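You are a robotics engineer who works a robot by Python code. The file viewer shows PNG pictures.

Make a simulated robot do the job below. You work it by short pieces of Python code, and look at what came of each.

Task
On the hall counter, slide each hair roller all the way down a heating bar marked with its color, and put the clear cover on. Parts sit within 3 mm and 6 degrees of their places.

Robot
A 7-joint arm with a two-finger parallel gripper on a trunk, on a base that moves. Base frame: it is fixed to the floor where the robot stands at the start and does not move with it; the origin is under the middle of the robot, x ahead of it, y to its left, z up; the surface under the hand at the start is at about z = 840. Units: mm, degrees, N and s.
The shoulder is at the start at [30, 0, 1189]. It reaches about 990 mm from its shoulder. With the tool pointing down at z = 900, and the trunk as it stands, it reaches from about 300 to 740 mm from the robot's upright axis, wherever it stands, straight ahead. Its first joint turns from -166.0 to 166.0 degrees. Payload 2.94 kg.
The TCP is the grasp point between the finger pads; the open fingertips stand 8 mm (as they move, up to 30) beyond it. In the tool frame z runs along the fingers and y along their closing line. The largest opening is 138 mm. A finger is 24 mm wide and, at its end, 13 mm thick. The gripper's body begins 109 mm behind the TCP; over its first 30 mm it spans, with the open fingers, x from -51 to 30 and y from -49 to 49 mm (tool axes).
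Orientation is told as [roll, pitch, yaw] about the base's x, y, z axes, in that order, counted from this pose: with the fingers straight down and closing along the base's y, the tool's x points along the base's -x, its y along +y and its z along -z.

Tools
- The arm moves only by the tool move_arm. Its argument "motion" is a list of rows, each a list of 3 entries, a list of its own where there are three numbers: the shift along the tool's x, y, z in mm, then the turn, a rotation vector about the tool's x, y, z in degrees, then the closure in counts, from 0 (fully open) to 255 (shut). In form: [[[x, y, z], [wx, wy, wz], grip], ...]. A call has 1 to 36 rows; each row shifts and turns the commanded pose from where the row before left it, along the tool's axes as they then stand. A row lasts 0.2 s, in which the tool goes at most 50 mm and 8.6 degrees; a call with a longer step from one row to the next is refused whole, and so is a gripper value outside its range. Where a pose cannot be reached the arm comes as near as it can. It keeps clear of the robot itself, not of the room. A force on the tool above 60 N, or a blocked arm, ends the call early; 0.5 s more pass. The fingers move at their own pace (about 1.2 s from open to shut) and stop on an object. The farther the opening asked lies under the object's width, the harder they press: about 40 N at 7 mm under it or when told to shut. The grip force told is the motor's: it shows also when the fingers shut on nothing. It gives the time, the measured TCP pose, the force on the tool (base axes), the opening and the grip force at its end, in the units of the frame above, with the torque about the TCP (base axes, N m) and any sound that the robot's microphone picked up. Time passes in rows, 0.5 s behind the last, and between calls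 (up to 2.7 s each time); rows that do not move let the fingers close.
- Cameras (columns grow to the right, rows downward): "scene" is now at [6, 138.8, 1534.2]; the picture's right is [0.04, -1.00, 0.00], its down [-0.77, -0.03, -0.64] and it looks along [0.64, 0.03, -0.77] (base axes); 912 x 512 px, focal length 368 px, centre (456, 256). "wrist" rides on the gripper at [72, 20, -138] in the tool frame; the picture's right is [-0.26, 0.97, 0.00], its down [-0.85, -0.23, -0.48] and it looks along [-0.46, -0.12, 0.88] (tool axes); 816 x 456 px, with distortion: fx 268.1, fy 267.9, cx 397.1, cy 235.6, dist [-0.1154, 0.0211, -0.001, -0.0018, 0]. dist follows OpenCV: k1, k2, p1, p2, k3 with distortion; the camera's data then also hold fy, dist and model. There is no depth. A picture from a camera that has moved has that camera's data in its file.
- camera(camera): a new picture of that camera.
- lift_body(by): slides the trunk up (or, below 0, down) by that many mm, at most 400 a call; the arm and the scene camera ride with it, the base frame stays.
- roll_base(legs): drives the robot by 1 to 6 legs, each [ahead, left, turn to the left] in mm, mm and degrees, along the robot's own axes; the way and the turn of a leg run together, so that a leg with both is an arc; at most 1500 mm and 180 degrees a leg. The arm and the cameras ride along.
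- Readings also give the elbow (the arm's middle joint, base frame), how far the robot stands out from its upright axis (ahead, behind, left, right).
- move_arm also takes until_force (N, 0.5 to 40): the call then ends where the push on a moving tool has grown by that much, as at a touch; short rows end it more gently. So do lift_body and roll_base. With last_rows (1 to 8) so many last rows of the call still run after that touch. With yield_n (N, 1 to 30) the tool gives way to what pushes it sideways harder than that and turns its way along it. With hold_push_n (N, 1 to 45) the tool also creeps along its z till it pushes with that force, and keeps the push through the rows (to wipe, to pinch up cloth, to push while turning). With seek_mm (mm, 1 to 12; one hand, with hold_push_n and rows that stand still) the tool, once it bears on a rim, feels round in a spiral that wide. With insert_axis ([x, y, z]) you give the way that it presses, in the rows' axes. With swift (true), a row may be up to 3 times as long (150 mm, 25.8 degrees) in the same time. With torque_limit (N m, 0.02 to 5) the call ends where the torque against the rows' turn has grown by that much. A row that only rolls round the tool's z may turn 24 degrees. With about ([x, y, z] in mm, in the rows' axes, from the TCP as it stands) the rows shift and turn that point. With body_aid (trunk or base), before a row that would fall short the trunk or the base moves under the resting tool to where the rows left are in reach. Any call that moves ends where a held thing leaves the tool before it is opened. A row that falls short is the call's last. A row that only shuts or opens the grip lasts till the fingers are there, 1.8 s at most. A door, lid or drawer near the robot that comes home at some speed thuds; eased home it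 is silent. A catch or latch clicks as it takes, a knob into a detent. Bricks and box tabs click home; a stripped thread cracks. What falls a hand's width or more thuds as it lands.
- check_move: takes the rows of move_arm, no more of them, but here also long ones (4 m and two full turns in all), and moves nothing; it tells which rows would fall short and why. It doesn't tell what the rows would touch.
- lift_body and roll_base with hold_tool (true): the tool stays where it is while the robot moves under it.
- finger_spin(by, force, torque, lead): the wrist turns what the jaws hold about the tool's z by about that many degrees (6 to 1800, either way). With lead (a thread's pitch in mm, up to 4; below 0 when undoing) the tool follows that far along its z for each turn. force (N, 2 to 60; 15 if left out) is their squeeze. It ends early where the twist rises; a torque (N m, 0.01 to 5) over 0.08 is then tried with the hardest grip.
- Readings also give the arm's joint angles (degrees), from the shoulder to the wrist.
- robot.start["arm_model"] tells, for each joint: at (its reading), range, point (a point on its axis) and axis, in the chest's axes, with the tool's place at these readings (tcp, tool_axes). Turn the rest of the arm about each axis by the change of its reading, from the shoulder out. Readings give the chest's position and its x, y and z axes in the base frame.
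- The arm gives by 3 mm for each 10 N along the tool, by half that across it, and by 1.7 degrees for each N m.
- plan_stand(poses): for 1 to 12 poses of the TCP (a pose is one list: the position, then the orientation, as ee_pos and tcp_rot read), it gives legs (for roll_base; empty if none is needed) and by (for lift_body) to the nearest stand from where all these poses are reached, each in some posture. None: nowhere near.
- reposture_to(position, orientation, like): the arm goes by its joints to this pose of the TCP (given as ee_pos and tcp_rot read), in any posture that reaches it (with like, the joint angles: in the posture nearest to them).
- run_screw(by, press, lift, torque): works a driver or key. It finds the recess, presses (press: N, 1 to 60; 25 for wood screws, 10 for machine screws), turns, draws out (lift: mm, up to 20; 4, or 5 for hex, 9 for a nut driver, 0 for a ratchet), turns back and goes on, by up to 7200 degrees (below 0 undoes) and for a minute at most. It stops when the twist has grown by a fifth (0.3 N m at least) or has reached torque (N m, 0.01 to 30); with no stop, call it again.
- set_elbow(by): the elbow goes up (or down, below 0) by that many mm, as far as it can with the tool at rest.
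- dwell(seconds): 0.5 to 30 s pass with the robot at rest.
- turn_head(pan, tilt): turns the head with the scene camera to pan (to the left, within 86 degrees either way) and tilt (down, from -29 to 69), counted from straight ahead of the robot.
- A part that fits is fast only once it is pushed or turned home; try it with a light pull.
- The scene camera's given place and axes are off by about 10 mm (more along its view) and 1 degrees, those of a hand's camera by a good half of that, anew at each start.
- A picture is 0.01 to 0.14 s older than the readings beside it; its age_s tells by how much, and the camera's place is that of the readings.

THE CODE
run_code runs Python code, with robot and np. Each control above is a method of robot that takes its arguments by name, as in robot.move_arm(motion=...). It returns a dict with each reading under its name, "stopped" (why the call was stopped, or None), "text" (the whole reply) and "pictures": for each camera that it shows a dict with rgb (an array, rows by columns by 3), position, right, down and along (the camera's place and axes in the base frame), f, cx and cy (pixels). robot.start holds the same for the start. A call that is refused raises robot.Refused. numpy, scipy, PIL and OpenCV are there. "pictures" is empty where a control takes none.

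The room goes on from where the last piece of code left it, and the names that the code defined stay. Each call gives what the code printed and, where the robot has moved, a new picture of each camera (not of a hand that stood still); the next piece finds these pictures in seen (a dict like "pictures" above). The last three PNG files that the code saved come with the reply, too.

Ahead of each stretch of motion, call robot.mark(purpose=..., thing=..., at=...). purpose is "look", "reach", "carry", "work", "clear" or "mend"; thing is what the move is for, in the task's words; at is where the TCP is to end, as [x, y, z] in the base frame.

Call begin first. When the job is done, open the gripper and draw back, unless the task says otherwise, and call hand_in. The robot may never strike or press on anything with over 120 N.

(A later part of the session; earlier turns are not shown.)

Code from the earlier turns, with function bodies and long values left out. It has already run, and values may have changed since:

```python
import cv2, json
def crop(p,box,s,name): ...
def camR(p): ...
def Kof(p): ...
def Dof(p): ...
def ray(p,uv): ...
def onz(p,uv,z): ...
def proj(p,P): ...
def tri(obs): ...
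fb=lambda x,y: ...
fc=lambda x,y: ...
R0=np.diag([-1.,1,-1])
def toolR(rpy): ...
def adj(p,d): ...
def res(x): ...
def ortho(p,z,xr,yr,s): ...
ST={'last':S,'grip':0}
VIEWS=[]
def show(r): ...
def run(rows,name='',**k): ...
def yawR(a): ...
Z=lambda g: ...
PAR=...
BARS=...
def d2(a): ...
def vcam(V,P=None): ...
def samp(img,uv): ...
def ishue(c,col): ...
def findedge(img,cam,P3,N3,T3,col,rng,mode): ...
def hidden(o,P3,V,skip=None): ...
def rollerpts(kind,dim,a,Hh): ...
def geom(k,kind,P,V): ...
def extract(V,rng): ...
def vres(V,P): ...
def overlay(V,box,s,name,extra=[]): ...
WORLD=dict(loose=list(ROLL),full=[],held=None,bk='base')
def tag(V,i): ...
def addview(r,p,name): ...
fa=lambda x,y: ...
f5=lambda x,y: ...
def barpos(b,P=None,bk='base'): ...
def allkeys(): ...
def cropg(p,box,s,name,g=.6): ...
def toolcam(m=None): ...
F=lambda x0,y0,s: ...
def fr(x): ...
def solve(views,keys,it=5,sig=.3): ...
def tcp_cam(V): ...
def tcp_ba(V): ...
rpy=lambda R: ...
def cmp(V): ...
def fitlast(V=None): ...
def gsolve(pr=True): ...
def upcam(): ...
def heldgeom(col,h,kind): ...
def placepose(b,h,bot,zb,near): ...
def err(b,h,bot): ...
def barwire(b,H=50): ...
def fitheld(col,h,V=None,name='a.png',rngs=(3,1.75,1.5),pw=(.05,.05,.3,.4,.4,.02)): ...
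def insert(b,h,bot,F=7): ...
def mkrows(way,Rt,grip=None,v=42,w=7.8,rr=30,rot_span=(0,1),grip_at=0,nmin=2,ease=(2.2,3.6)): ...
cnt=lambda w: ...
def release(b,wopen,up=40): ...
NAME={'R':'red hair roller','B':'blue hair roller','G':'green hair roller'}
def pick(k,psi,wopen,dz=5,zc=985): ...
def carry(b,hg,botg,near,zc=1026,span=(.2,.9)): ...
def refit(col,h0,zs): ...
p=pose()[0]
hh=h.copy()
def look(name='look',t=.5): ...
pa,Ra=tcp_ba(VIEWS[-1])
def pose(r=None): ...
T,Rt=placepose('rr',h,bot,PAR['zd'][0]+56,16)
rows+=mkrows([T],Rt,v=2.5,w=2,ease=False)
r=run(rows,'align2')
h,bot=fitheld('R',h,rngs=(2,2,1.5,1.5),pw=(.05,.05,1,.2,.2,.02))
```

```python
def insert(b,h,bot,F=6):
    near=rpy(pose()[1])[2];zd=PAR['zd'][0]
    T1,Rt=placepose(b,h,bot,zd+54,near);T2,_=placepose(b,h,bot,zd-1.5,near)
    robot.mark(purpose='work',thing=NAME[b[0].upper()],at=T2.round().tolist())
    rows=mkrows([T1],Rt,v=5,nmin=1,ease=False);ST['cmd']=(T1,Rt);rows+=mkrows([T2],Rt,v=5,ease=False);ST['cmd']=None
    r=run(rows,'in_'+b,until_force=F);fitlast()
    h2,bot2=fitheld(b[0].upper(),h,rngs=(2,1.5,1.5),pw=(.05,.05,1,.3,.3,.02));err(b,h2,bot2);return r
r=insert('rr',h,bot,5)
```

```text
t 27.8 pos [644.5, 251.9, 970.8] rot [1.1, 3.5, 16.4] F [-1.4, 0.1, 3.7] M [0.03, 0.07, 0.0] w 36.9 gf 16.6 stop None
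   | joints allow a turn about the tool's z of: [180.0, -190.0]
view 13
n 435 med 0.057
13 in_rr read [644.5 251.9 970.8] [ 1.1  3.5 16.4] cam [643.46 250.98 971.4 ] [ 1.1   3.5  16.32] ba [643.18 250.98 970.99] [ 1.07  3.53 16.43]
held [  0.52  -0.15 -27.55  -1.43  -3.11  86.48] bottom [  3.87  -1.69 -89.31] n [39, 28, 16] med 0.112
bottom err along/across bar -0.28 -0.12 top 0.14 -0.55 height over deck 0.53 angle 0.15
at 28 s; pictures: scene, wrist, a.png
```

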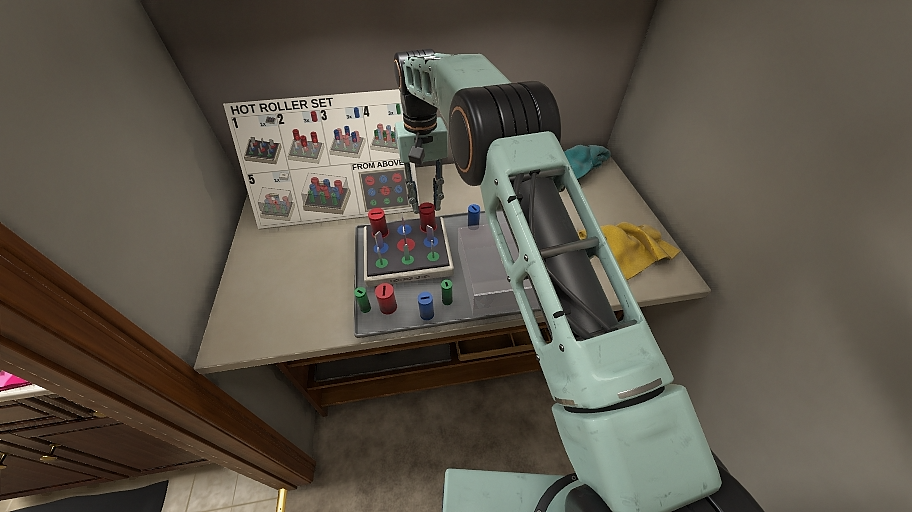

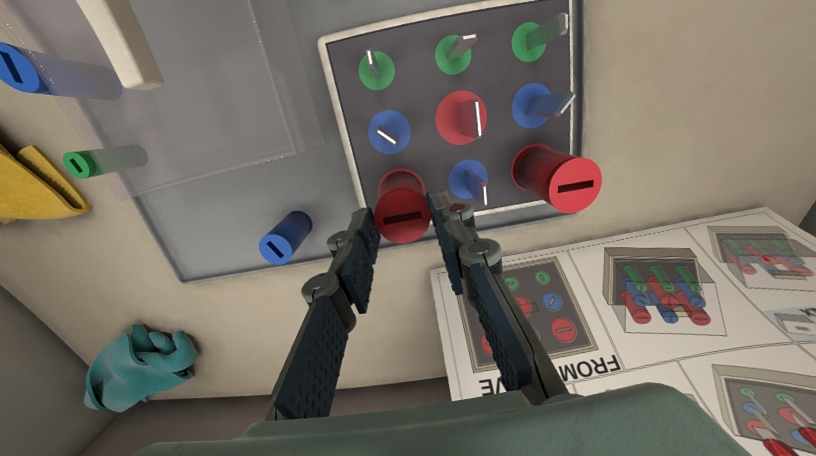

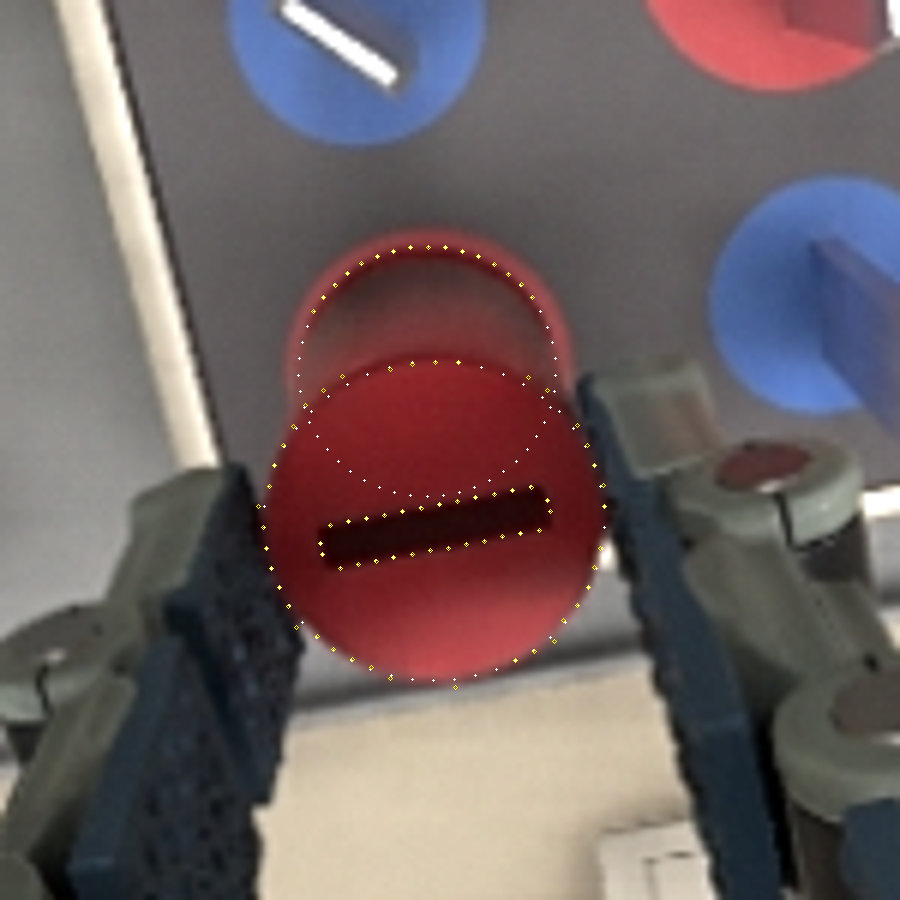

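```python
r=release('rr',52,up=20)
sd=gsolve()
print('cover corners',[onz(vcam(VIEWS[0]),fc(*q),915)[0] for q in[(150,665),(585,440),(790,903),(413,1056)]])
print('deck',[onz(vcam(VIEWS[0]),fc(*q),881)[0] for q in[(1246,456),(781,662)]])
COV=np.array([onz(vcam(VIEWS[0]),fc(*q),915)[0,:2] for q in[(150,665),(585,440),(790,903),(413,1056)]],np.float32)
def fingers(c,psi,w,th):
    return np.array([c[:2]+(d2(psi)*a+d2(psi+90)*s*(w/2+t))[:2] for s in(1,-1) for a in np.linspace(-12,12,9) for t in np.linspace(0,th,6)])
def clr_pick(k,psi,w,loose):
    Fp=fingers(PAR[k],psi,w,18);d=[np.linalg.norm(Fp-PAR[j][:2],axis=1).min()-PAR['dim'+j[0]][0] for j in loose if j!=k]
    d.append(min(-cv2.pointPolygonTest(COV,tuple(map(float,q)),True) for q in fingers(PAR[k],psi,w,23)))
    B=PAR['base'];box=np.array([B[:2]+(d2(B[2])*a+d2(B[2]+90)*b)[:2] for a,b in[(-86,-102),(86,-102),(86,102),(-86,102)]],np.float32)
    d.append(min(-cv2.pointPolygonTest(box,tuple(map(float,q)),True) for q in fingers(PAR[k],psi,w,14)));return min(d)
def clr_place(b,psi,w,full):
    Fp=fingers(barpos(b)[0],psi,w,18);Fq=fingers(barpos(b)[0],psi,w,15);d=[]
    for j in BARS:
        if j==b:continue
        c,a=barpos(j);D=PAR['dim'+j[0].upper()]
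        if j in full:d.append(np.linalg.norm(Fp-c[:2],axis=1).min()-D[0])
        else:d.append(min(np.linalg.norm(Fq-(c+d2(a)*t*D[1]/2)[:2],axis=1).min()-2 for t in np.linspace(-.85,.85,7)))
    return min(d)
def options(k,b,loose,full,n=3):
    w=2*PAR['dim'+k[0]][0];out=[]
    for psi in range(-120,121,4):
        dl=(barpos(b)[1]-PAR[k][2]+90)%180-90;a=clr_pick(k,psi,w+12,loose);c=clr_place(b,psi+dl,w+8,full);out.append((round(min(a,c),1),psi,round(psi+dl),round(a,1),round(c,1)))
    pk=[o for i,o in enumerate(out) if o[0]>0 and all(o[0]>=q[0] for q in out[max(0,i-2):i+3])]
    print(k,b,[tuple(float(v) for v in o[1:]) for o in pk])
options('R1','rm',WORLD['loose'],WORLD['full'])
for k in('B1','B2','B3'):
    for b in('bl','bm','br'):options(k,b,['B1','B2','B3','G1','G2','G3'],['rl','rr','rm','bl','bm','br'])
for k in('G1','G2','G3'):
    for b in('gl','gm','gr'):options(k,b,['G1','G2','G3'],list(BARS))
```

```text
t 29.6 pos [644.4, 251.3, 989.0] rot [1.1, 3.5, 16.4] F [-0.2, 0.2, -1.4] M [0.0, -0.01, 0.0] w 52.5 gf 0.1 stop None
   | joints allow a turn about the tool's z of: [180.0, -190.0]
view 14
n 489 med 0.06
14 up_rr read [644.4 251.3 989. ] [ 1.1  3.5 16.4] cam [643.28 250.19 989.11] [ 1.05  3.51 16.35] ba [643.13 250.99 988.77] [ 1.08  3.52 16.42]
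{'mount': array([-1.72,  0.51,  7.46,  0.37, -0.53, -0.44]), 'ztop': array([902.94]), 'zbot': array([841.07]), 'zd': array([881.17]), 'mid': array([-2.]), 'bias': array([-0.  ,  0.1 ,  0.07]), 'base': array([581.99, 296.83,  12.76,  47.99,  58.06]), 'R1': array([433.76, 317.75,   6.37]), 'R2': array([687.42,  75.01,  87.94]), 'R3': array([700.47,  -0.8 ,  78.22]), 'B1': array([420.49, 232.7 , 104.38]), 'B2': array([689.83, 141.21,  36.62]), 'B3': array([545.19, -40.14, -10.19]), 'G1': array([428.21, 366.37,  62.94]), 'G2': array([456.69, 191.88,  17.97]), 'G3': array([614.87, -30.73,  21.35]), 'dimR': array([18.47, 25.1 ,  5.07, 20.49]), 'dimB': array([15.  , 18.04,  5.05, 16.98]), 'dimG': array([11.48, 12.08,  5.02, 13.48])}
cover corners [array([456.1 , -22.39, 915.  ]), array([421.25, 133.25, 915.  ]), array([607.69, 175.61, 915.  ]), array([644.33,  17.24, 915.  ])]
deck [array([487.39, 367.07, 881.  ]), array([524.65, 190.58, 881.  ])]
R1 rm [(-120.0, -114.0, 15.9, 9.4), (-84.0, -78.0, 14.3, 2.9), (-40.0, -34.0, 12.1, 14.0), (56.0, 62.0, 13.7, 11.9), (96.0, 102.0, 14.3, 2.9), (120.0, 126.0, 13.7, 3.1)]
B1 bl [(-72.0, -29.0, 26.5, 7.0), (-32.0, 11.0, 29.2, 2.6), (8.0, 51.0, 7.8, 7.2), (108.0, 151.0, 26.5, 7.0)]
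B1 bm [(-112.0, -24.0, 4.3, 6.0), (-76.0, 12.0, 24.9, 2.6), (-36.0, 52.0, 30.8, 7.7), (68.0, 156.0, 4.3, 6.0), (104.0, 192.0, 24.9, 2.6)]
B1 br [(-116.0, -163.0, 3.0, 2.4), (-80.0, -127.0, 23.0, 7.5), (16.0, -31.0, 3.9, 5.9), (56.0, 9.0, 2.5, 2.5), (100.0, 53.0, 23.0, 7.5)]
B2 bl [(-100.0, -169.0, 27.1, 2.6), (-60.0, -129.0, 26.7, 7.0), (40.0, -29.0, 37.0, 6.9), (80.0, 11.0, 27.1, 2.6), (120.0, 51.0, 26.7, 7.0)]
B2 bm [(-104.0, -128.0, 27.6, 7.6), (-4.0, -28.0, 36.6, 7.5), (36.0, 12.0, 36.7, 2.6), (76.0, 52.0, 27.6, 7.6)]
B2 br [(-48.0, -27.0, 28.0, 7.7), (-8.0, 13.0, 36.6, 2.6), (32.0, 53.0, 36.6, 7.6), (120.0, 141.0, 26.7, 0.7)]
B3 bl [(-104.0, -126.0, 5.7, 7.2), (76.0, 54.0, 5.7, 7.2)]
B3 bm [(-52.0, -29.0, 5.6, 6.8), (120.0, 143.0, 10.6, 1.8)]
B3 br [(-96.0, -28.0, 10.8, 7.4), (-56.0, 12.0, 8.0, 2.6), (84.0, 152.0, 10.8, 7.4), (120.0, 188.0, 10.6, 2.4)]
G1 gl [(-116.0, -166.0, 16.6, 13.1), (-88.0, -138.0, 16.2, 12.2), (32.0, -18.0, 26.9, 12.5), (64.0, 14.0, 16.6, 13.1), (92.0, 42.0, 16.2, 12.2)]
G1 gm [(-52.0, -12.0, 15.2, 11.2), (-28.0, 12.0, 24.7, 13.1), (120.0, 160.0, 15.0, 8.2)]
G1 gr [(-116.0, -166.0, 16.6, 13.1), (-88.0, -138.0, 16.2, 12.2), (32.0, -18.0, 26.9, 12.5), (64.0, 14.0, 16.6, 13.1), (92.0, 42.0, 16.2, 12.2)]
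G2 gl [(-120.0, -125.0, 13.0, 7.2), (-20.0, -25.0, 8.8, 9.3), (12.0, 7.0, 8.7, 12.8), (52.0, 47.0, 10.4, 11.1)]
G2 gm [(-96.0, -11.0, 24.9, 11.3), (-72.0, 13.0, 26.9, 13.1), (-48.0, 37.0, 19.1, 11.3), (84.0, 169.0, 24.9, 11.3), (108.0, 193.0, 26.9, 13.1)]
G2 gr [(-120.0, -125.0, 13.0, 7.2), (-20.0, -25.0, 8.8, 9.3), (12.0, 7.0, 8.7, 12.8), (52.0, 47.0, 10.4, 11.1)]
G3 gl [(-116.0, -125.0, 6.5, 6.9), (-28.0, -37.0, 2.1, 3.0), (12.0, 3.0, 0.4, 12.3), (64.0, 55.0, 6.5, 6.9)]
G3 gm [(-68.0, 13.0, 22.0, 13.1), (112.0, 193.0, 22.0, 13.1)]
G3 gr [(-116.0, -125.0, 6.5, 6.9), (-28.0, -37.0, 2.1, 3.0), (12.0, 3.0, 0.4, 12.3), (64.0, 55.0, 6.5, 6.9)]
at 30 s; pictures: scene, wrist
```

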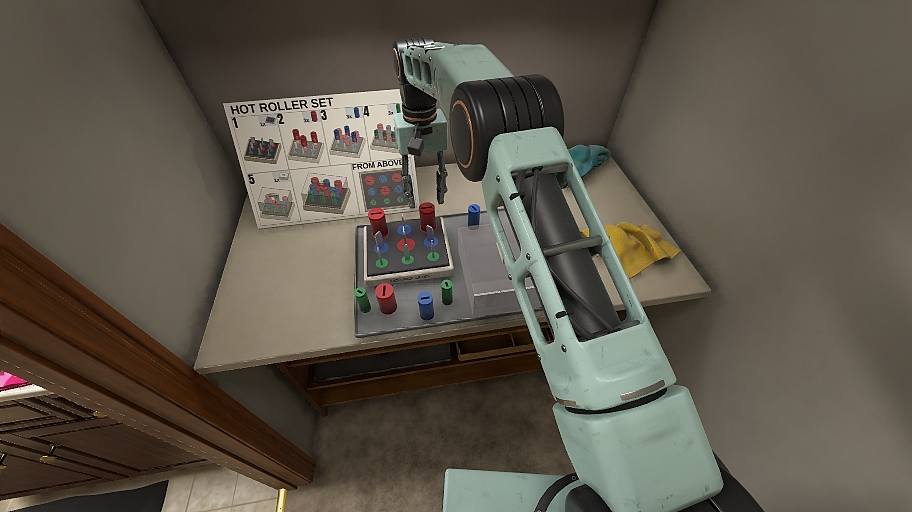

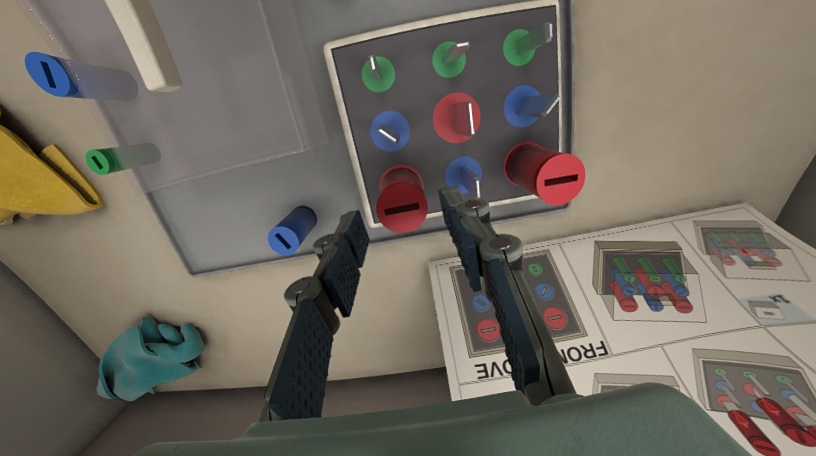

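```python
tc=toolcam();G6=F(300,140,6)
for nm,q in dict(k1c=(938,405),k1out=(1035,400),k2c=(1066,655),k2out=(1205,655),tipin=(757,320),tipout=(882,300)).items():
    d=ray(tc,G6(*q))[0];print(nm,tc['position']+d*(13-tc['position'][0])/d[0])
def pick(k,psi,wopen,dz=4,zc=988):
    c=PAR[k];T=[c[0],c[1],PAR['ztop'][0]+dz];robot.mark(purpose='reach',thing=NAME[k[0]],at=np.round(T).tolist())
    g=cnt(wopen);rows=mkrows([[c[0],c[1],zc],T],yawR(psi),grip=g,grip_at=.15,rot_span=(0,.75));rows+=[Z(g),Z(cnt(2*PAR['dim'+k[0]][0]-10))]
    WORLD['loose'].remove(k);WORLD['held']=k;r=run(rows,'grip'+k);fitlast()
    p,R=pose();U=R@R0.T;q=U.T@(np.array([c[0],c[1],PAR['ztop'][0]])-p);print('expected',q,c[2]-rpy(R)[2])
    return fitheld(k[0],[q[0],-.3,q[2],0,0,c[2]-rpy(R)[2]],pw=(.05,.05,3,.4,.4,.02))
hg,botg=pick('R1',-40,49)
```

```text
k1c [13.   31.33 -6.7 ]
k1out [ 13.    38.76 -10.2 ]
k2c [ 13.    31.71 -47.78]
k2out [ 13.    39.29 -51.08]
tipin [13.   18.47 24.47]
tipout [13.   30.96 21.44]
t 33.1 pos [433.8, 319.9, 907.7] rot [0.1, 0.0, -40.0] F [0.9, -0.6, 0.6] M [-0.01, -0.01, -0.01] w 36.9 gf 32.8 stop None
   | mean force: [0.25, -0.05, 0.54]
   | joints allow a turn about the tool's z of: [140.0, -300.0]
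view 15
n 313 med 0.07
15 gripR1 read [433.8 319.9 907.7] [  0.1   0.  -40. ] cam [433.25 318.68 906.77] [  0.09  -0.   -40.09] ba [432.84 319.56 906.03] [  0.04  -0.14 -40.06]
expected [ 1.86 -0.8  -3.1 ] 46.43316935571305
held [ 1.56  0.05 -3.08 -0.4   0.01 46.53] bottom [  1.55  -0.39 -64.95] n [48, 28, 17] med 0.085
at 33 s; pictures: scene, wrist, a.png
```

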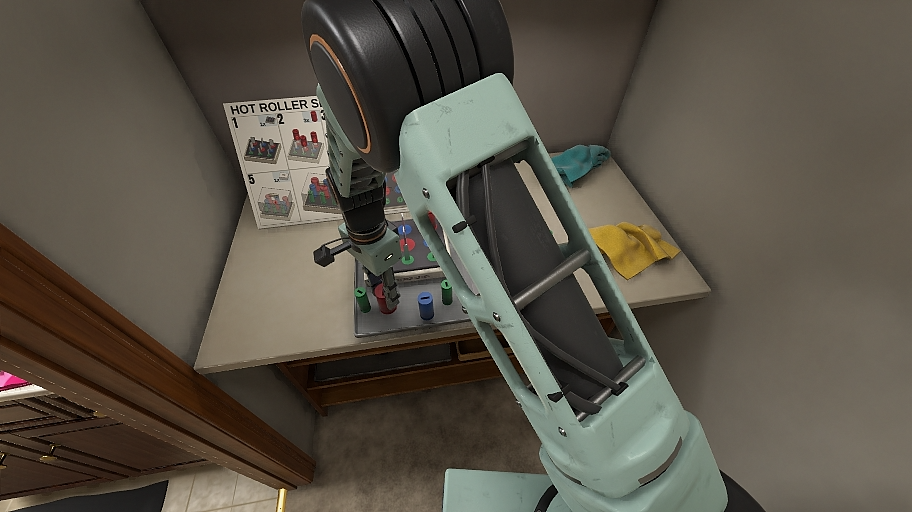

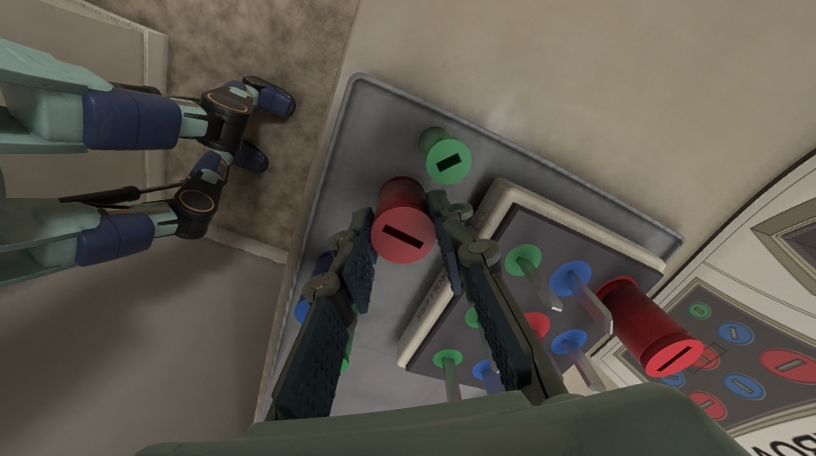

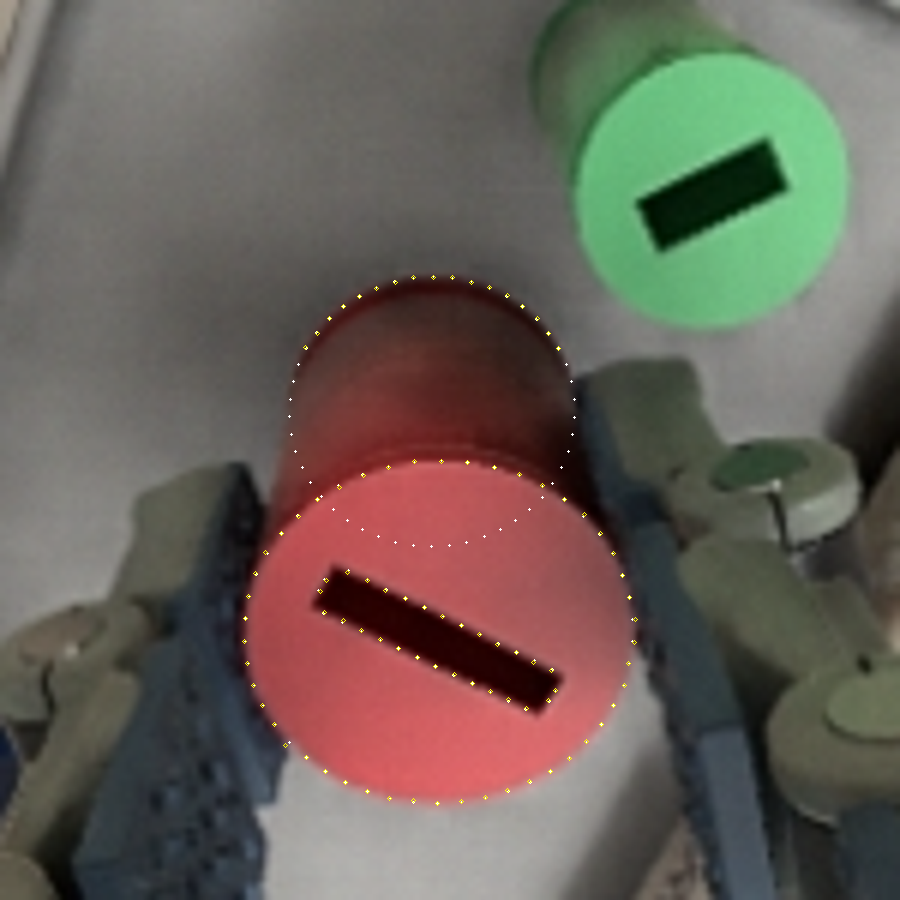

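```python
def carry(b,hg,botg,near,zc=1038,span=(.2,.92),hov=78):
    col=b[0].upper();T,Rt=placepose(b,hg,botg,PAR['zd'][0]+hov,near);print(T,rpy(Rt));p=pose()[0]
    robot.mark(purpose='carry',thing=NAME[col],at=T.round().tolist())
    r=run(mkrows([[p[0],p[1],zc],[T[0],T[1],zc],T],Rt,rr=45,rot_span=span),'hov_'+b);fitlast()
    gsolve(False);print({k:PAR[k] for k in('mount','base','zd','ztop')});cmp(VIEWS[-1])
    h,bot=fitheld(col,hg,rngs=(1.5,1.5),pw=(.05,.05,3,.4,.4,.02));err(b,h,bot);return h,bot
h,bot=carry('rm',hg,botg,-34)
```

```text
[ 578.7   297.2  1024.13] [  0.4   -0.01 -33.76]
t 35.3 pos [579.3, 297.4, 1024.3] rot [0.6, 0.1, -33.5] F [-0.2, 0.9, -0.1] M [0.0, 0.0, -0.01] w 36.9 gf 32.2 stop None
   | joints allow a turn about the tool's z of: [130.0, -260.0]
view 16
n 580 med 0.088
16 hov_rm read [ 579.3  297.4 1024.3] [  0.6   0.1 -33.5] cam [ 579.15  297.35 1023.95] [  0.54   0.22 -33.53] ba [ 579.28  297.46 1024.03] [  0.52   0.02 -33.52]
{'mount': array([-1.99,  0.28,  7.22,  0.34, -0.52, -0.44]), 'base': array([581.71, 296.49,  12.76,  47.95,  58.  ]), 'zd': array([881.56]), 'ztop': array([903.33])}
16 hov_rm read [ 579.3  297.4 1024.3] [  0.6   0.1 -33.5] cam [ 579.15  297.35 1023.95] [  0.54   0.22 -33.53] ba [ 579.45  297.04 1024.07] [  0.52   0.06 -33.52]
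held [ 1.19 -0.11 -2.75 -0.41  0.03 46.55] bottom [  1.16  -0.55 -64.59] n [44, 28, 17] med 0.069
bottom err along/across bar 0.69 0.28 top 0.67 0.12 height over deck 77.92 angle 0.27
at 35 s; pictures: scene, wrist, a.png
```

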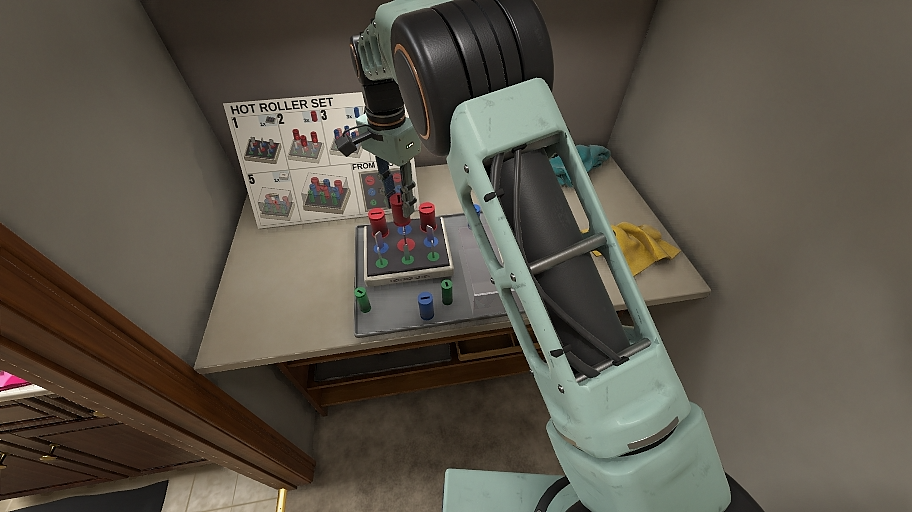

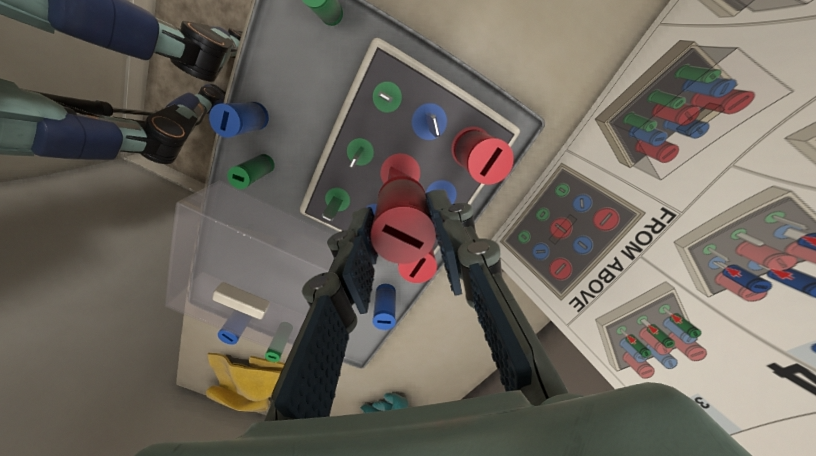

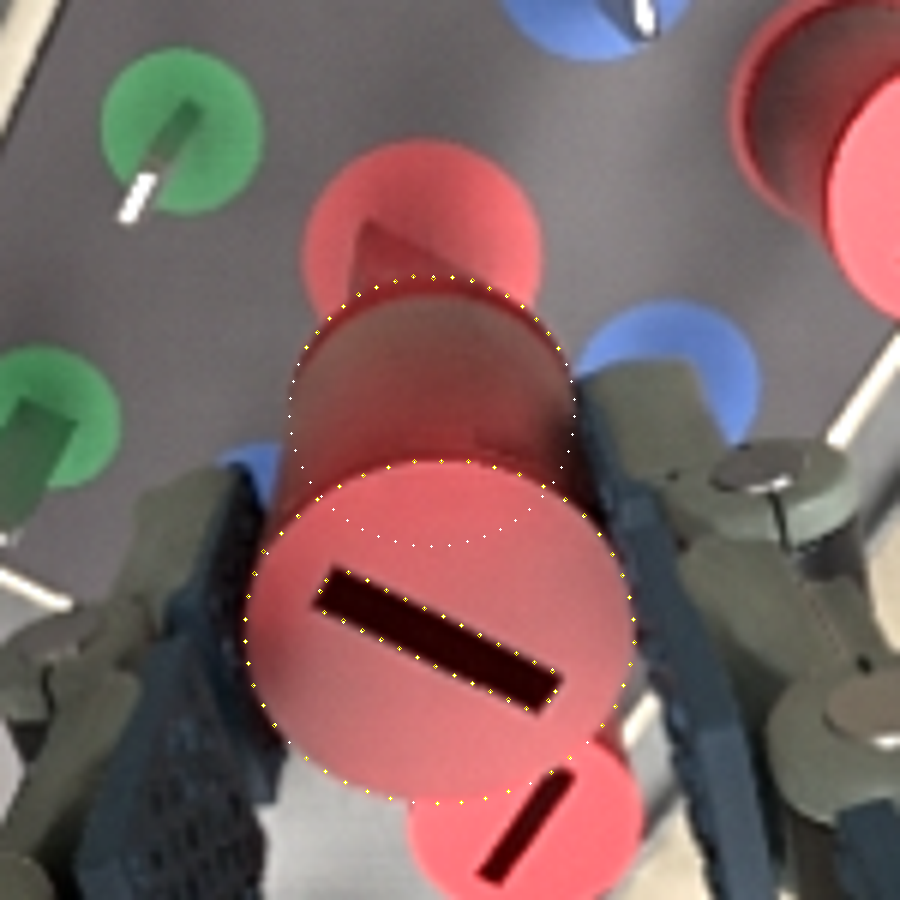

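```python
def basecheck(V=None):
    V=V or VIEWS[-1];k='v%d'%V['i'];sv=PAR[k].copy();bk=V['bk'];PAR['bt']=PAR[bk][:3].copy();V['bk']='bt'
    sd=solve([V],[k,'bt'],it=5);d=PAR['bt']-PAR[bk][:3];print('base shift',d,sd['bt']);V['bk']=bk;PAR[k]=sv;return d
d=basecheck()
if abs(d[:2]).max()<.5:r=insert('rm',h,bot,6)
```

```text
base shift [ 0.07  0.04 -0.01] [0.07 0.06 0.04]
t 39.0 pos [580.8, 296.9, 947.5] rot [0.6, 0.0, -33.9] F [-0.4, -1.0, 2.6] M [-0.05, 0.04, -0.03] w 36.9 gf 32.8 stop None
   | joints allow a turn about the tool's z of: [130.0, -260.0]
view 17
n 373 med 0.087
17 in_rm read [580.8 296.9 947.5] [  0.6   0.  -33.9] cam [579.44 296.69 945.93] [  0.45   0.18 -34.01] ba [579.46 296.45 946.38] [  0.52   0.1  -34.01]
held [ 1.15 -0.1  -2.65 -0.4  -0.05 46.67] bottom [  1.2   -0.53 -64.49] n [46, 28, 17] med 0.074
bottom err along/across bar 0.58 -0.3 top 0.52 -0.43 height over deck 0.32 angle -0.11
at 39 s; pictures: scene, wrist, a.png
```

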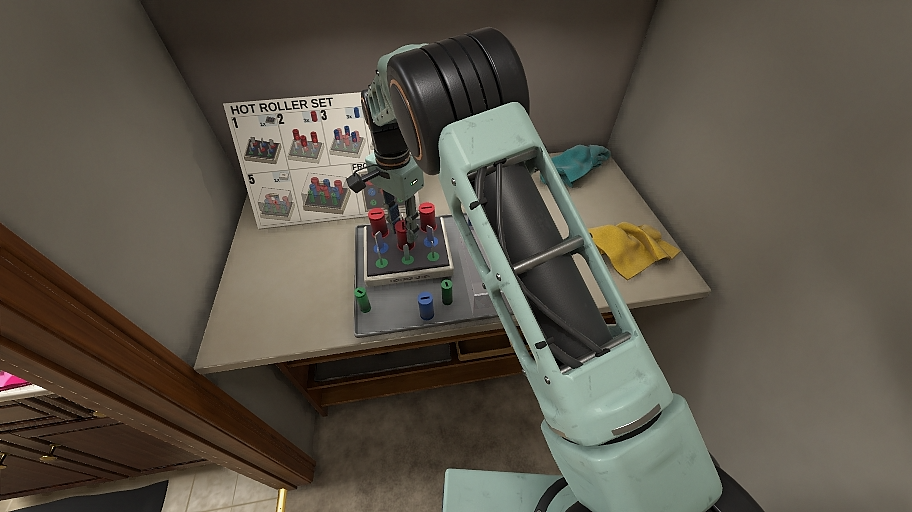

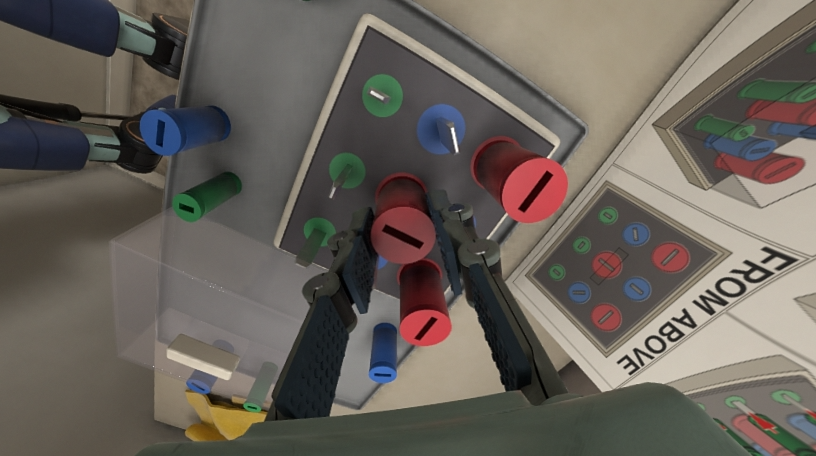

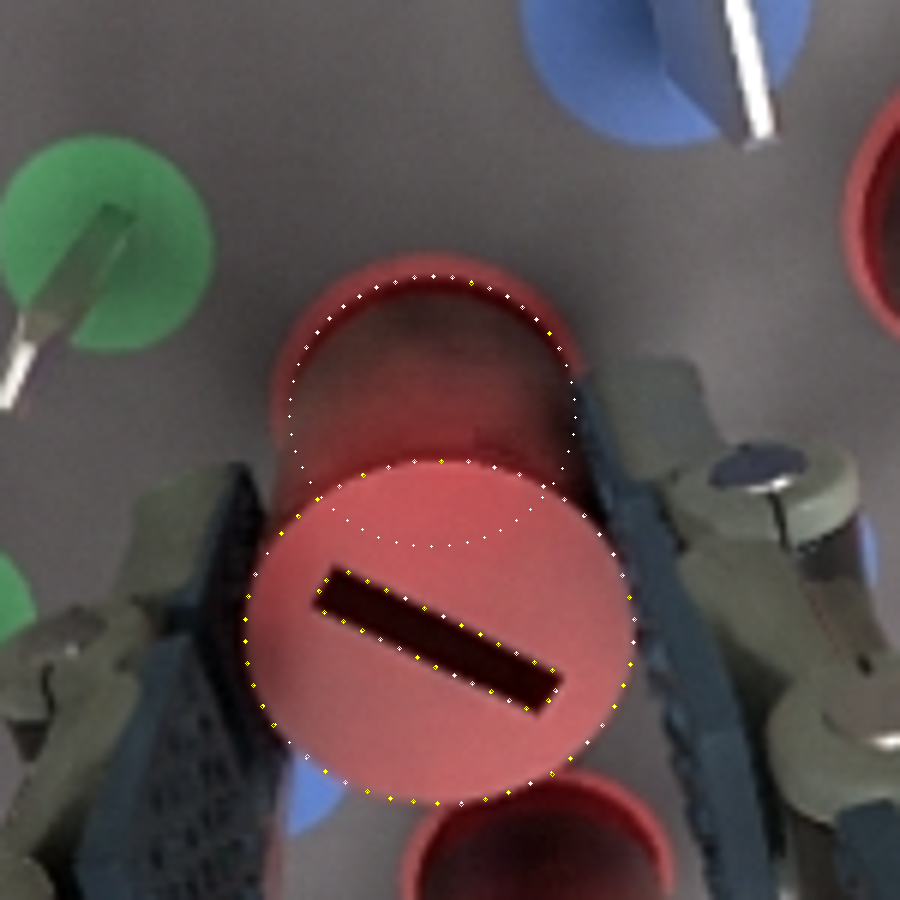

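```python
r=release('rm',45,up=43)
hg,botg=pick('B1',-72,45,dz=5)
```

```text
t 40.6 pos [579.4, 297.3, 988.7] rot [0.6, 0.0, -33.9] F [0.1, 0.1, 0.2] M [-0.03, 0.01, 0.0] w 44.2 gf 0.0 stop None
   | joints allow a turn about the tool's z of: [130.0, -260.0]
view 18
n 439 med 0.085
18 up_rm read [579.4 297.3 988.7] [  0.6   0.  -33.9] cam [578.57 296.45 988.67] [  0.41   0.07 -34.03] ba [579.44 296.5  987.83] [  0.47   0.04 -34.  ]
t 43.5 pos [419.9, 232.7, 909.7] rot [-0.2, 0.0, -71.8] F [0.6, 0.1, -0.3] M [-0.02, 0.04, 0.06] w 29.6 gf 32.7 stop None
   | mean force: [0.1, 0.03, 0.03]
   | joints allow a turn about the tool's z of: [120.0, -330.0]
view 19
n 308 med 0.069
19 gripB1 read [419.9 232.7 909.7] [ -0.2   0.  -71.8] cam [418.15 232.22 910.11] [ -0.19  -0.11 -71.73] ba [419.8  232.97 909.35] [ -0.24  -0.08 -71.76]
expected [ 0.86  0.3  -6.02] 175.75867233622836
held [  0.87  -0.68  -6.02   0.85   0.18 176.2 ] bottom [  0.68   0.25 -67.85] n [39, 28, 19] med 0.088
at 44 s; pictures: scene, wrist, a.png
```

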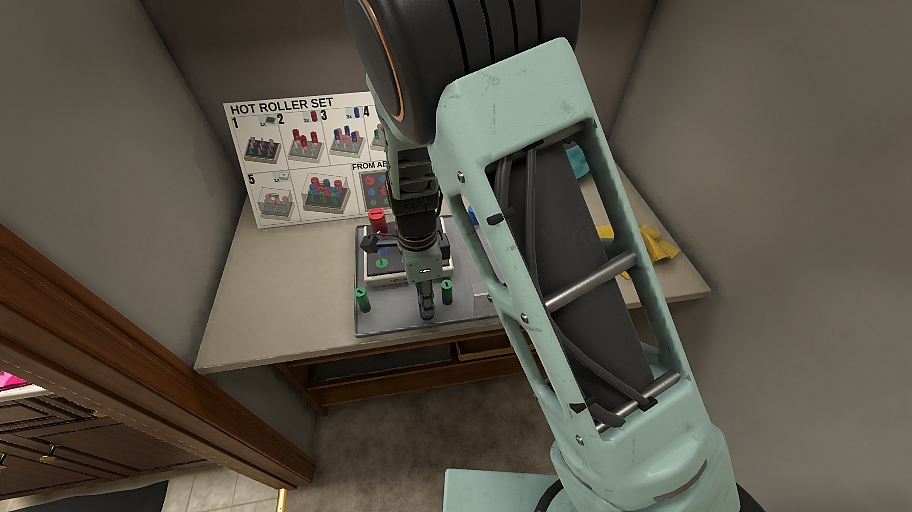

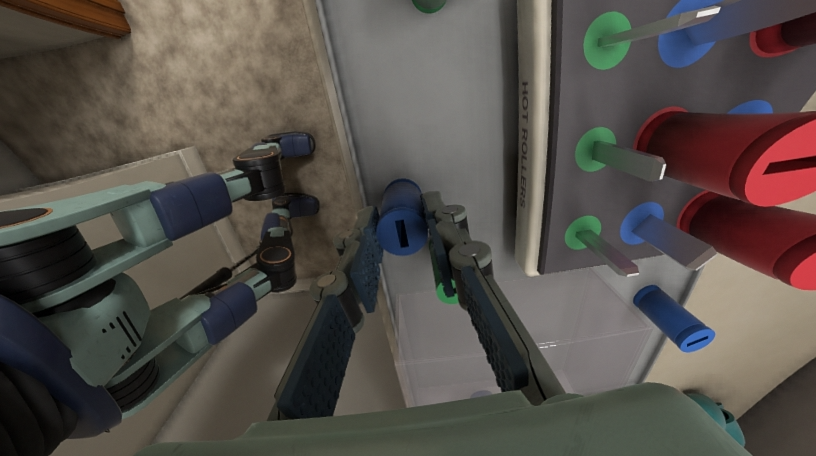

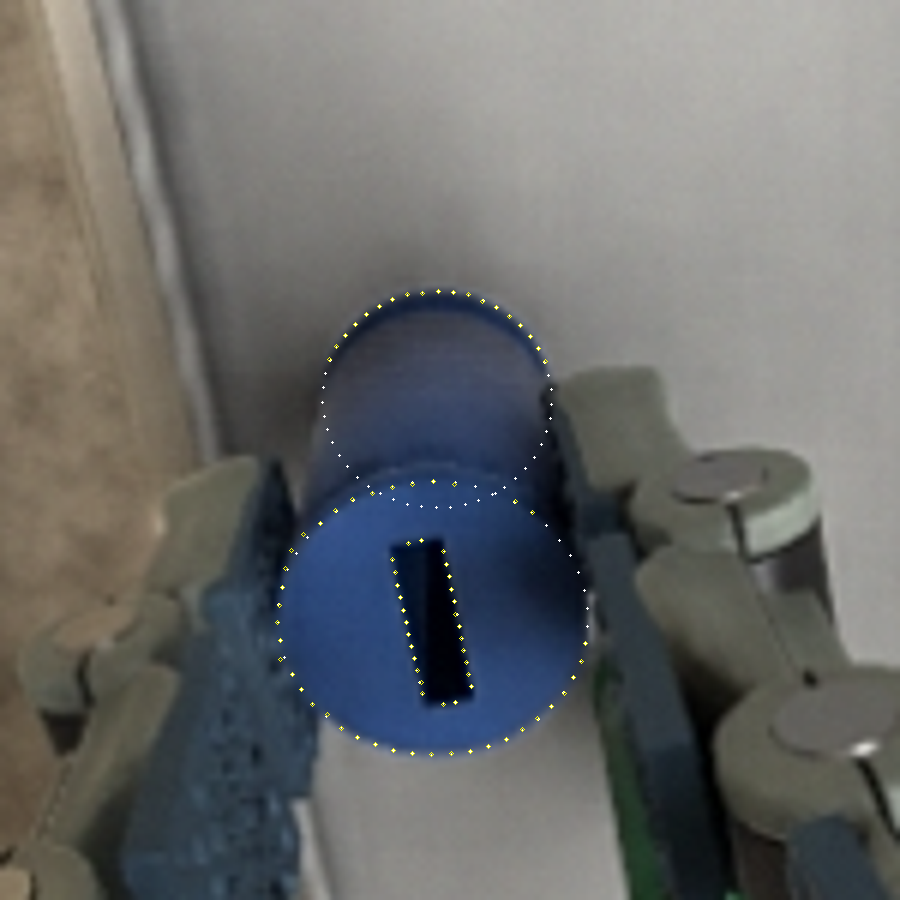

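```python
h,bot=carry('bl',hg,botg,-29);d=basecheck()
```

```text
[ 566.53  353.71 1027.41] [ -0.85  -0.18 -28.43]
t 46.1 pos [567.5, 352.6, 1028.8] rot [-0.8, -0.3, -28.7] F [-0.4, 0.5, 0.0] M [0.0, -0.03, -0.03] w 29.6 gf 32.8 stop None
   | joints allow a turn about the tool's z of: [130.0, -250.0]
view 20
n 428 med 0.09
20 hov_bl read [ 567.5  352.6 1028.8] [ -0.8  -0.3 -28.7] cam [ 565.7   353.21 1027.54] [ -0.81  -0.27 -28.66] ba [ 566.22  351.67 1027.7 ] [ -0.81  -0.28 -28.64]
{'mount': array([-1.71,  0.09,  7.06,  0.34, -0.51, -0.46]), 'base': array([581.47, 296.91,  12.78,  47.99,  58.04]), 'zd': array([881.48]), 'ztop': array([903.25])}
20 hov_bl read [ 567.5  352.6 1028.8] [ -0.8  -0.3 -28.7] cam [ 565.7   353.21 1027.54] [ -0.81  -0.27 -28.66] ba [ 565.87  351.75 1027.81] [ -0.81  -0.27 -28.64]
held [  0.74  -0.24  -6.     0.74   0.15 176.51] bottom [  0.58   0.56 -67.92] n [28, 8, 18] med 0.063
bottom err along/across bar 0.95 -1.88 top 0.82 -1.81 height over deck 78.41 angle 0.09
base shift [0.   0.04 0.02] [0.07 0.08 0.05]
at 46 s; pictures: scene, wrist, a.png
```

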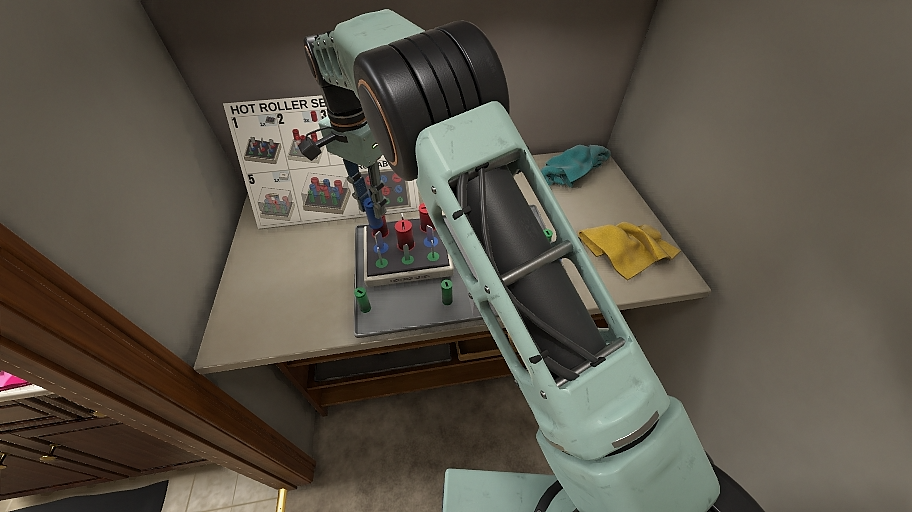

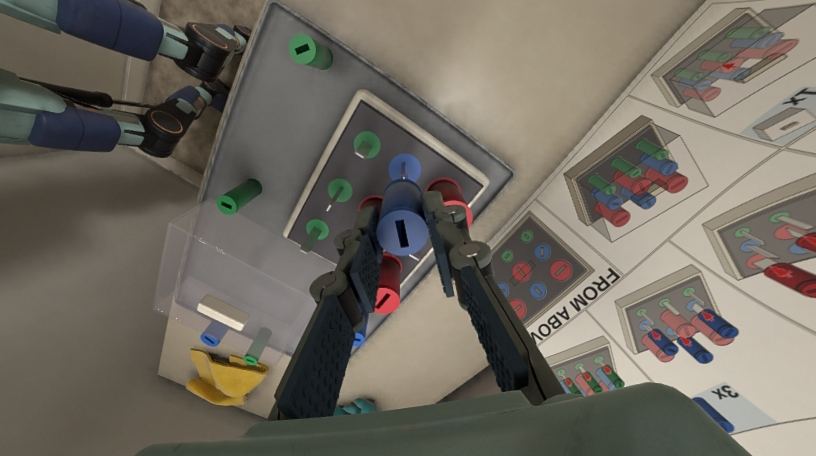

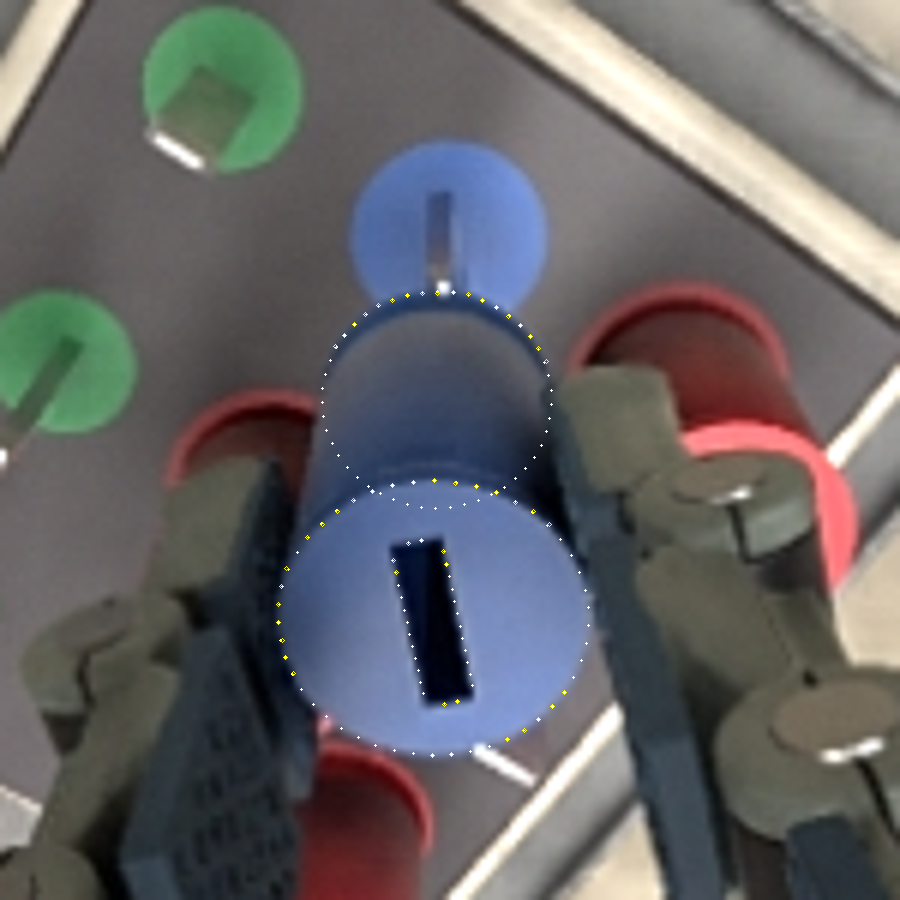

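```python
print(clr_place('bl',-28.7,38,WORLD['full']))
r=insert('bl',h,bot,6)
```

```text
6.968901482606412
t 49.8 pos [568.3, 354.1, 949.7] rot [-0.8, -0.2, -28.6] F [-0.9, -1.6, 2.2] M [-0.08, 0.03, -0.01] w 29.6 gf 31.9 stop None
   | joints allow a turn about the tool's z of: [130.0, -260.0]
view 21
n 249 med 0.069
21 in_bl read [568.3 354.1 949.7] [ -0.8  -0.2 -28.6] cam [566.41 353.32 949.  ] [ -0.86  -0.23 -28.71] ba [566.74 354.17 949.17] [ -0.84  -0.28 -28.62]
held [  0.79  -0.25  -5.99   0.55   0.18 176.04] bottom [  0.59   0.35 -67.91] n [39, 12, 16] med 0.083
bottom err along/across bar 0.42 0.39 top 0.3 0.69 height over deck -0.21 angle -0.36
at 50 s; pictures: scene, wrist, a.png
```

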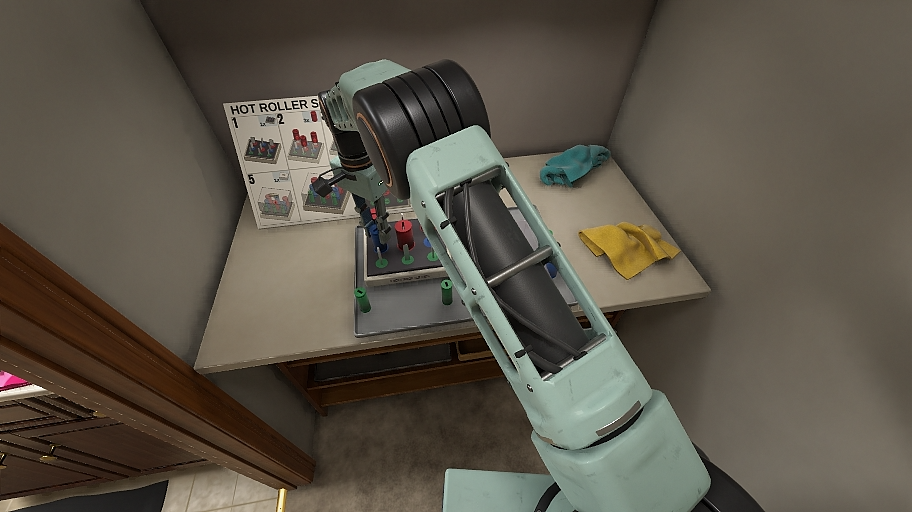

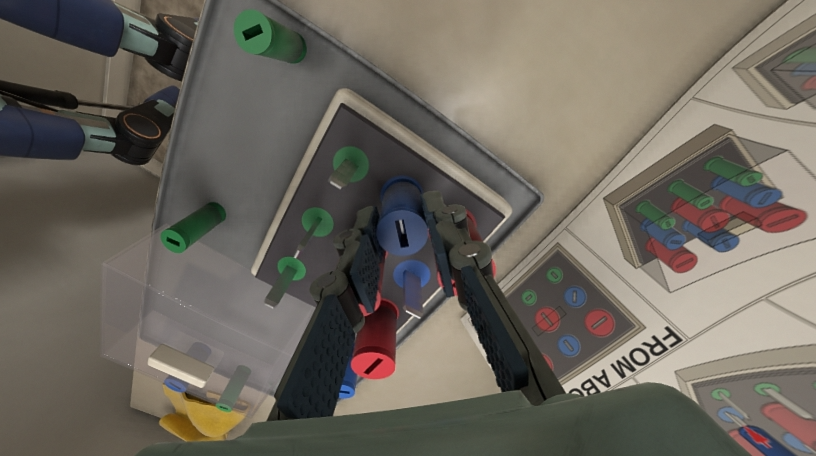

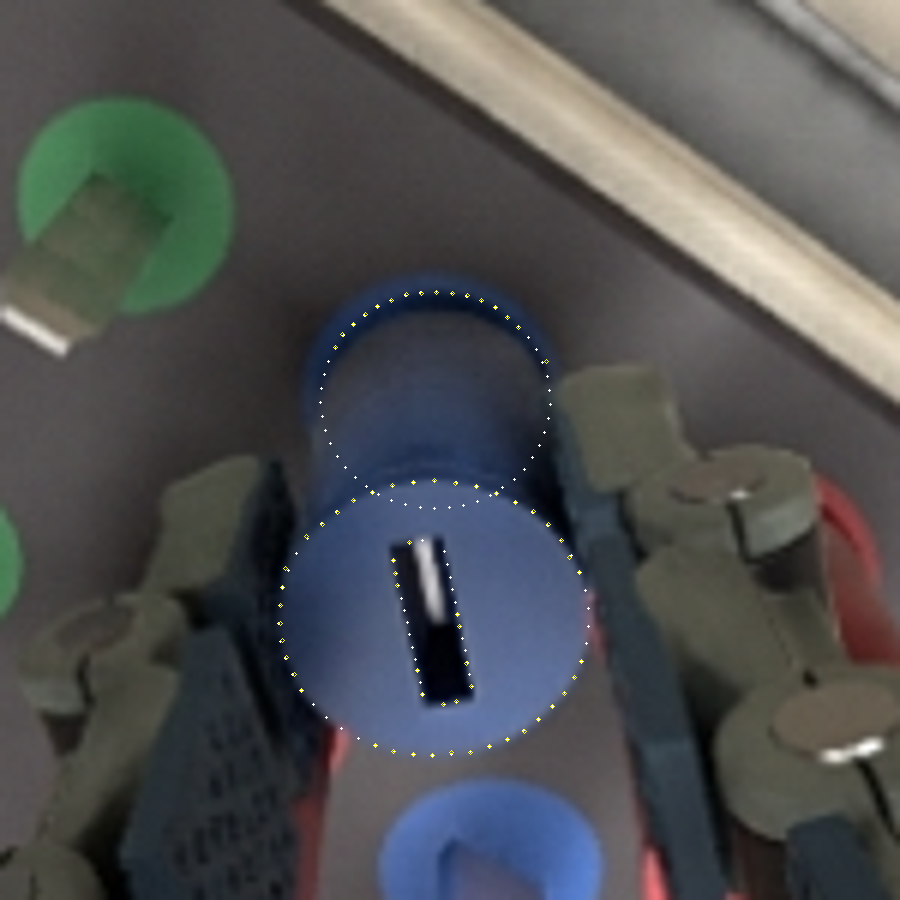

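```python
r=release('bl',38,up=42)
hg,botg=pick('B2',-4,45,dz=5,zc=992)
```

```text
t 51.5 pos [568.5, 352.7, 991.1] rot [-0.4, 0.0, -28.6] F [-0.4, -0.7, -0.5] M [0.01, 0.0, 0.01] w 37.4 gf 0.2 stop None
   | joints allow a turn about the tool's z of: [130.0, -250.0]
view 22
n 429 med 0.108
22 up_bl read [568.5 352.7 991.1] [ -0.4   0.  -28.6] cam [567.64 354.54 990.14] [ -0.41   0.   -28.71] ba [567.19 354.24 990.38] [ -0.39   0.01 -28.63]
t 54.9 pos [689.2, 140.2, 909.1] rot [-0.4, 0.2, -4.1] F [-0.5, -0.1, 0.2] M [0.06, 0.02, 0.01] w 30.2 gf 35.5 stop None
   | mean force: [0.08, 0.31, -0.16]
   | joints allow a turn about the tool's z of: [170.0, -200.0]
view 23
n 93 med 0.062
23 gripB2 read [689.2 140.2 909.1] [-0.4  0.2 -4.1] cam [687.3  140.09 908.11] [-0.45  0.04 -4.14] ba [688.34 140.14 908.59] [-0.46  0.03 -4.1 ]
expected [ 0.94  1.34 -5.33] 40.751527733844746
held [ 0.98 -0.33 -5.32  0.84  0.04 40.56] bottom [  0.93   0.58 -67.24] n [31, 27, 19] med 0.106
at 55 s; pictures: scene, wrist, a.png
```

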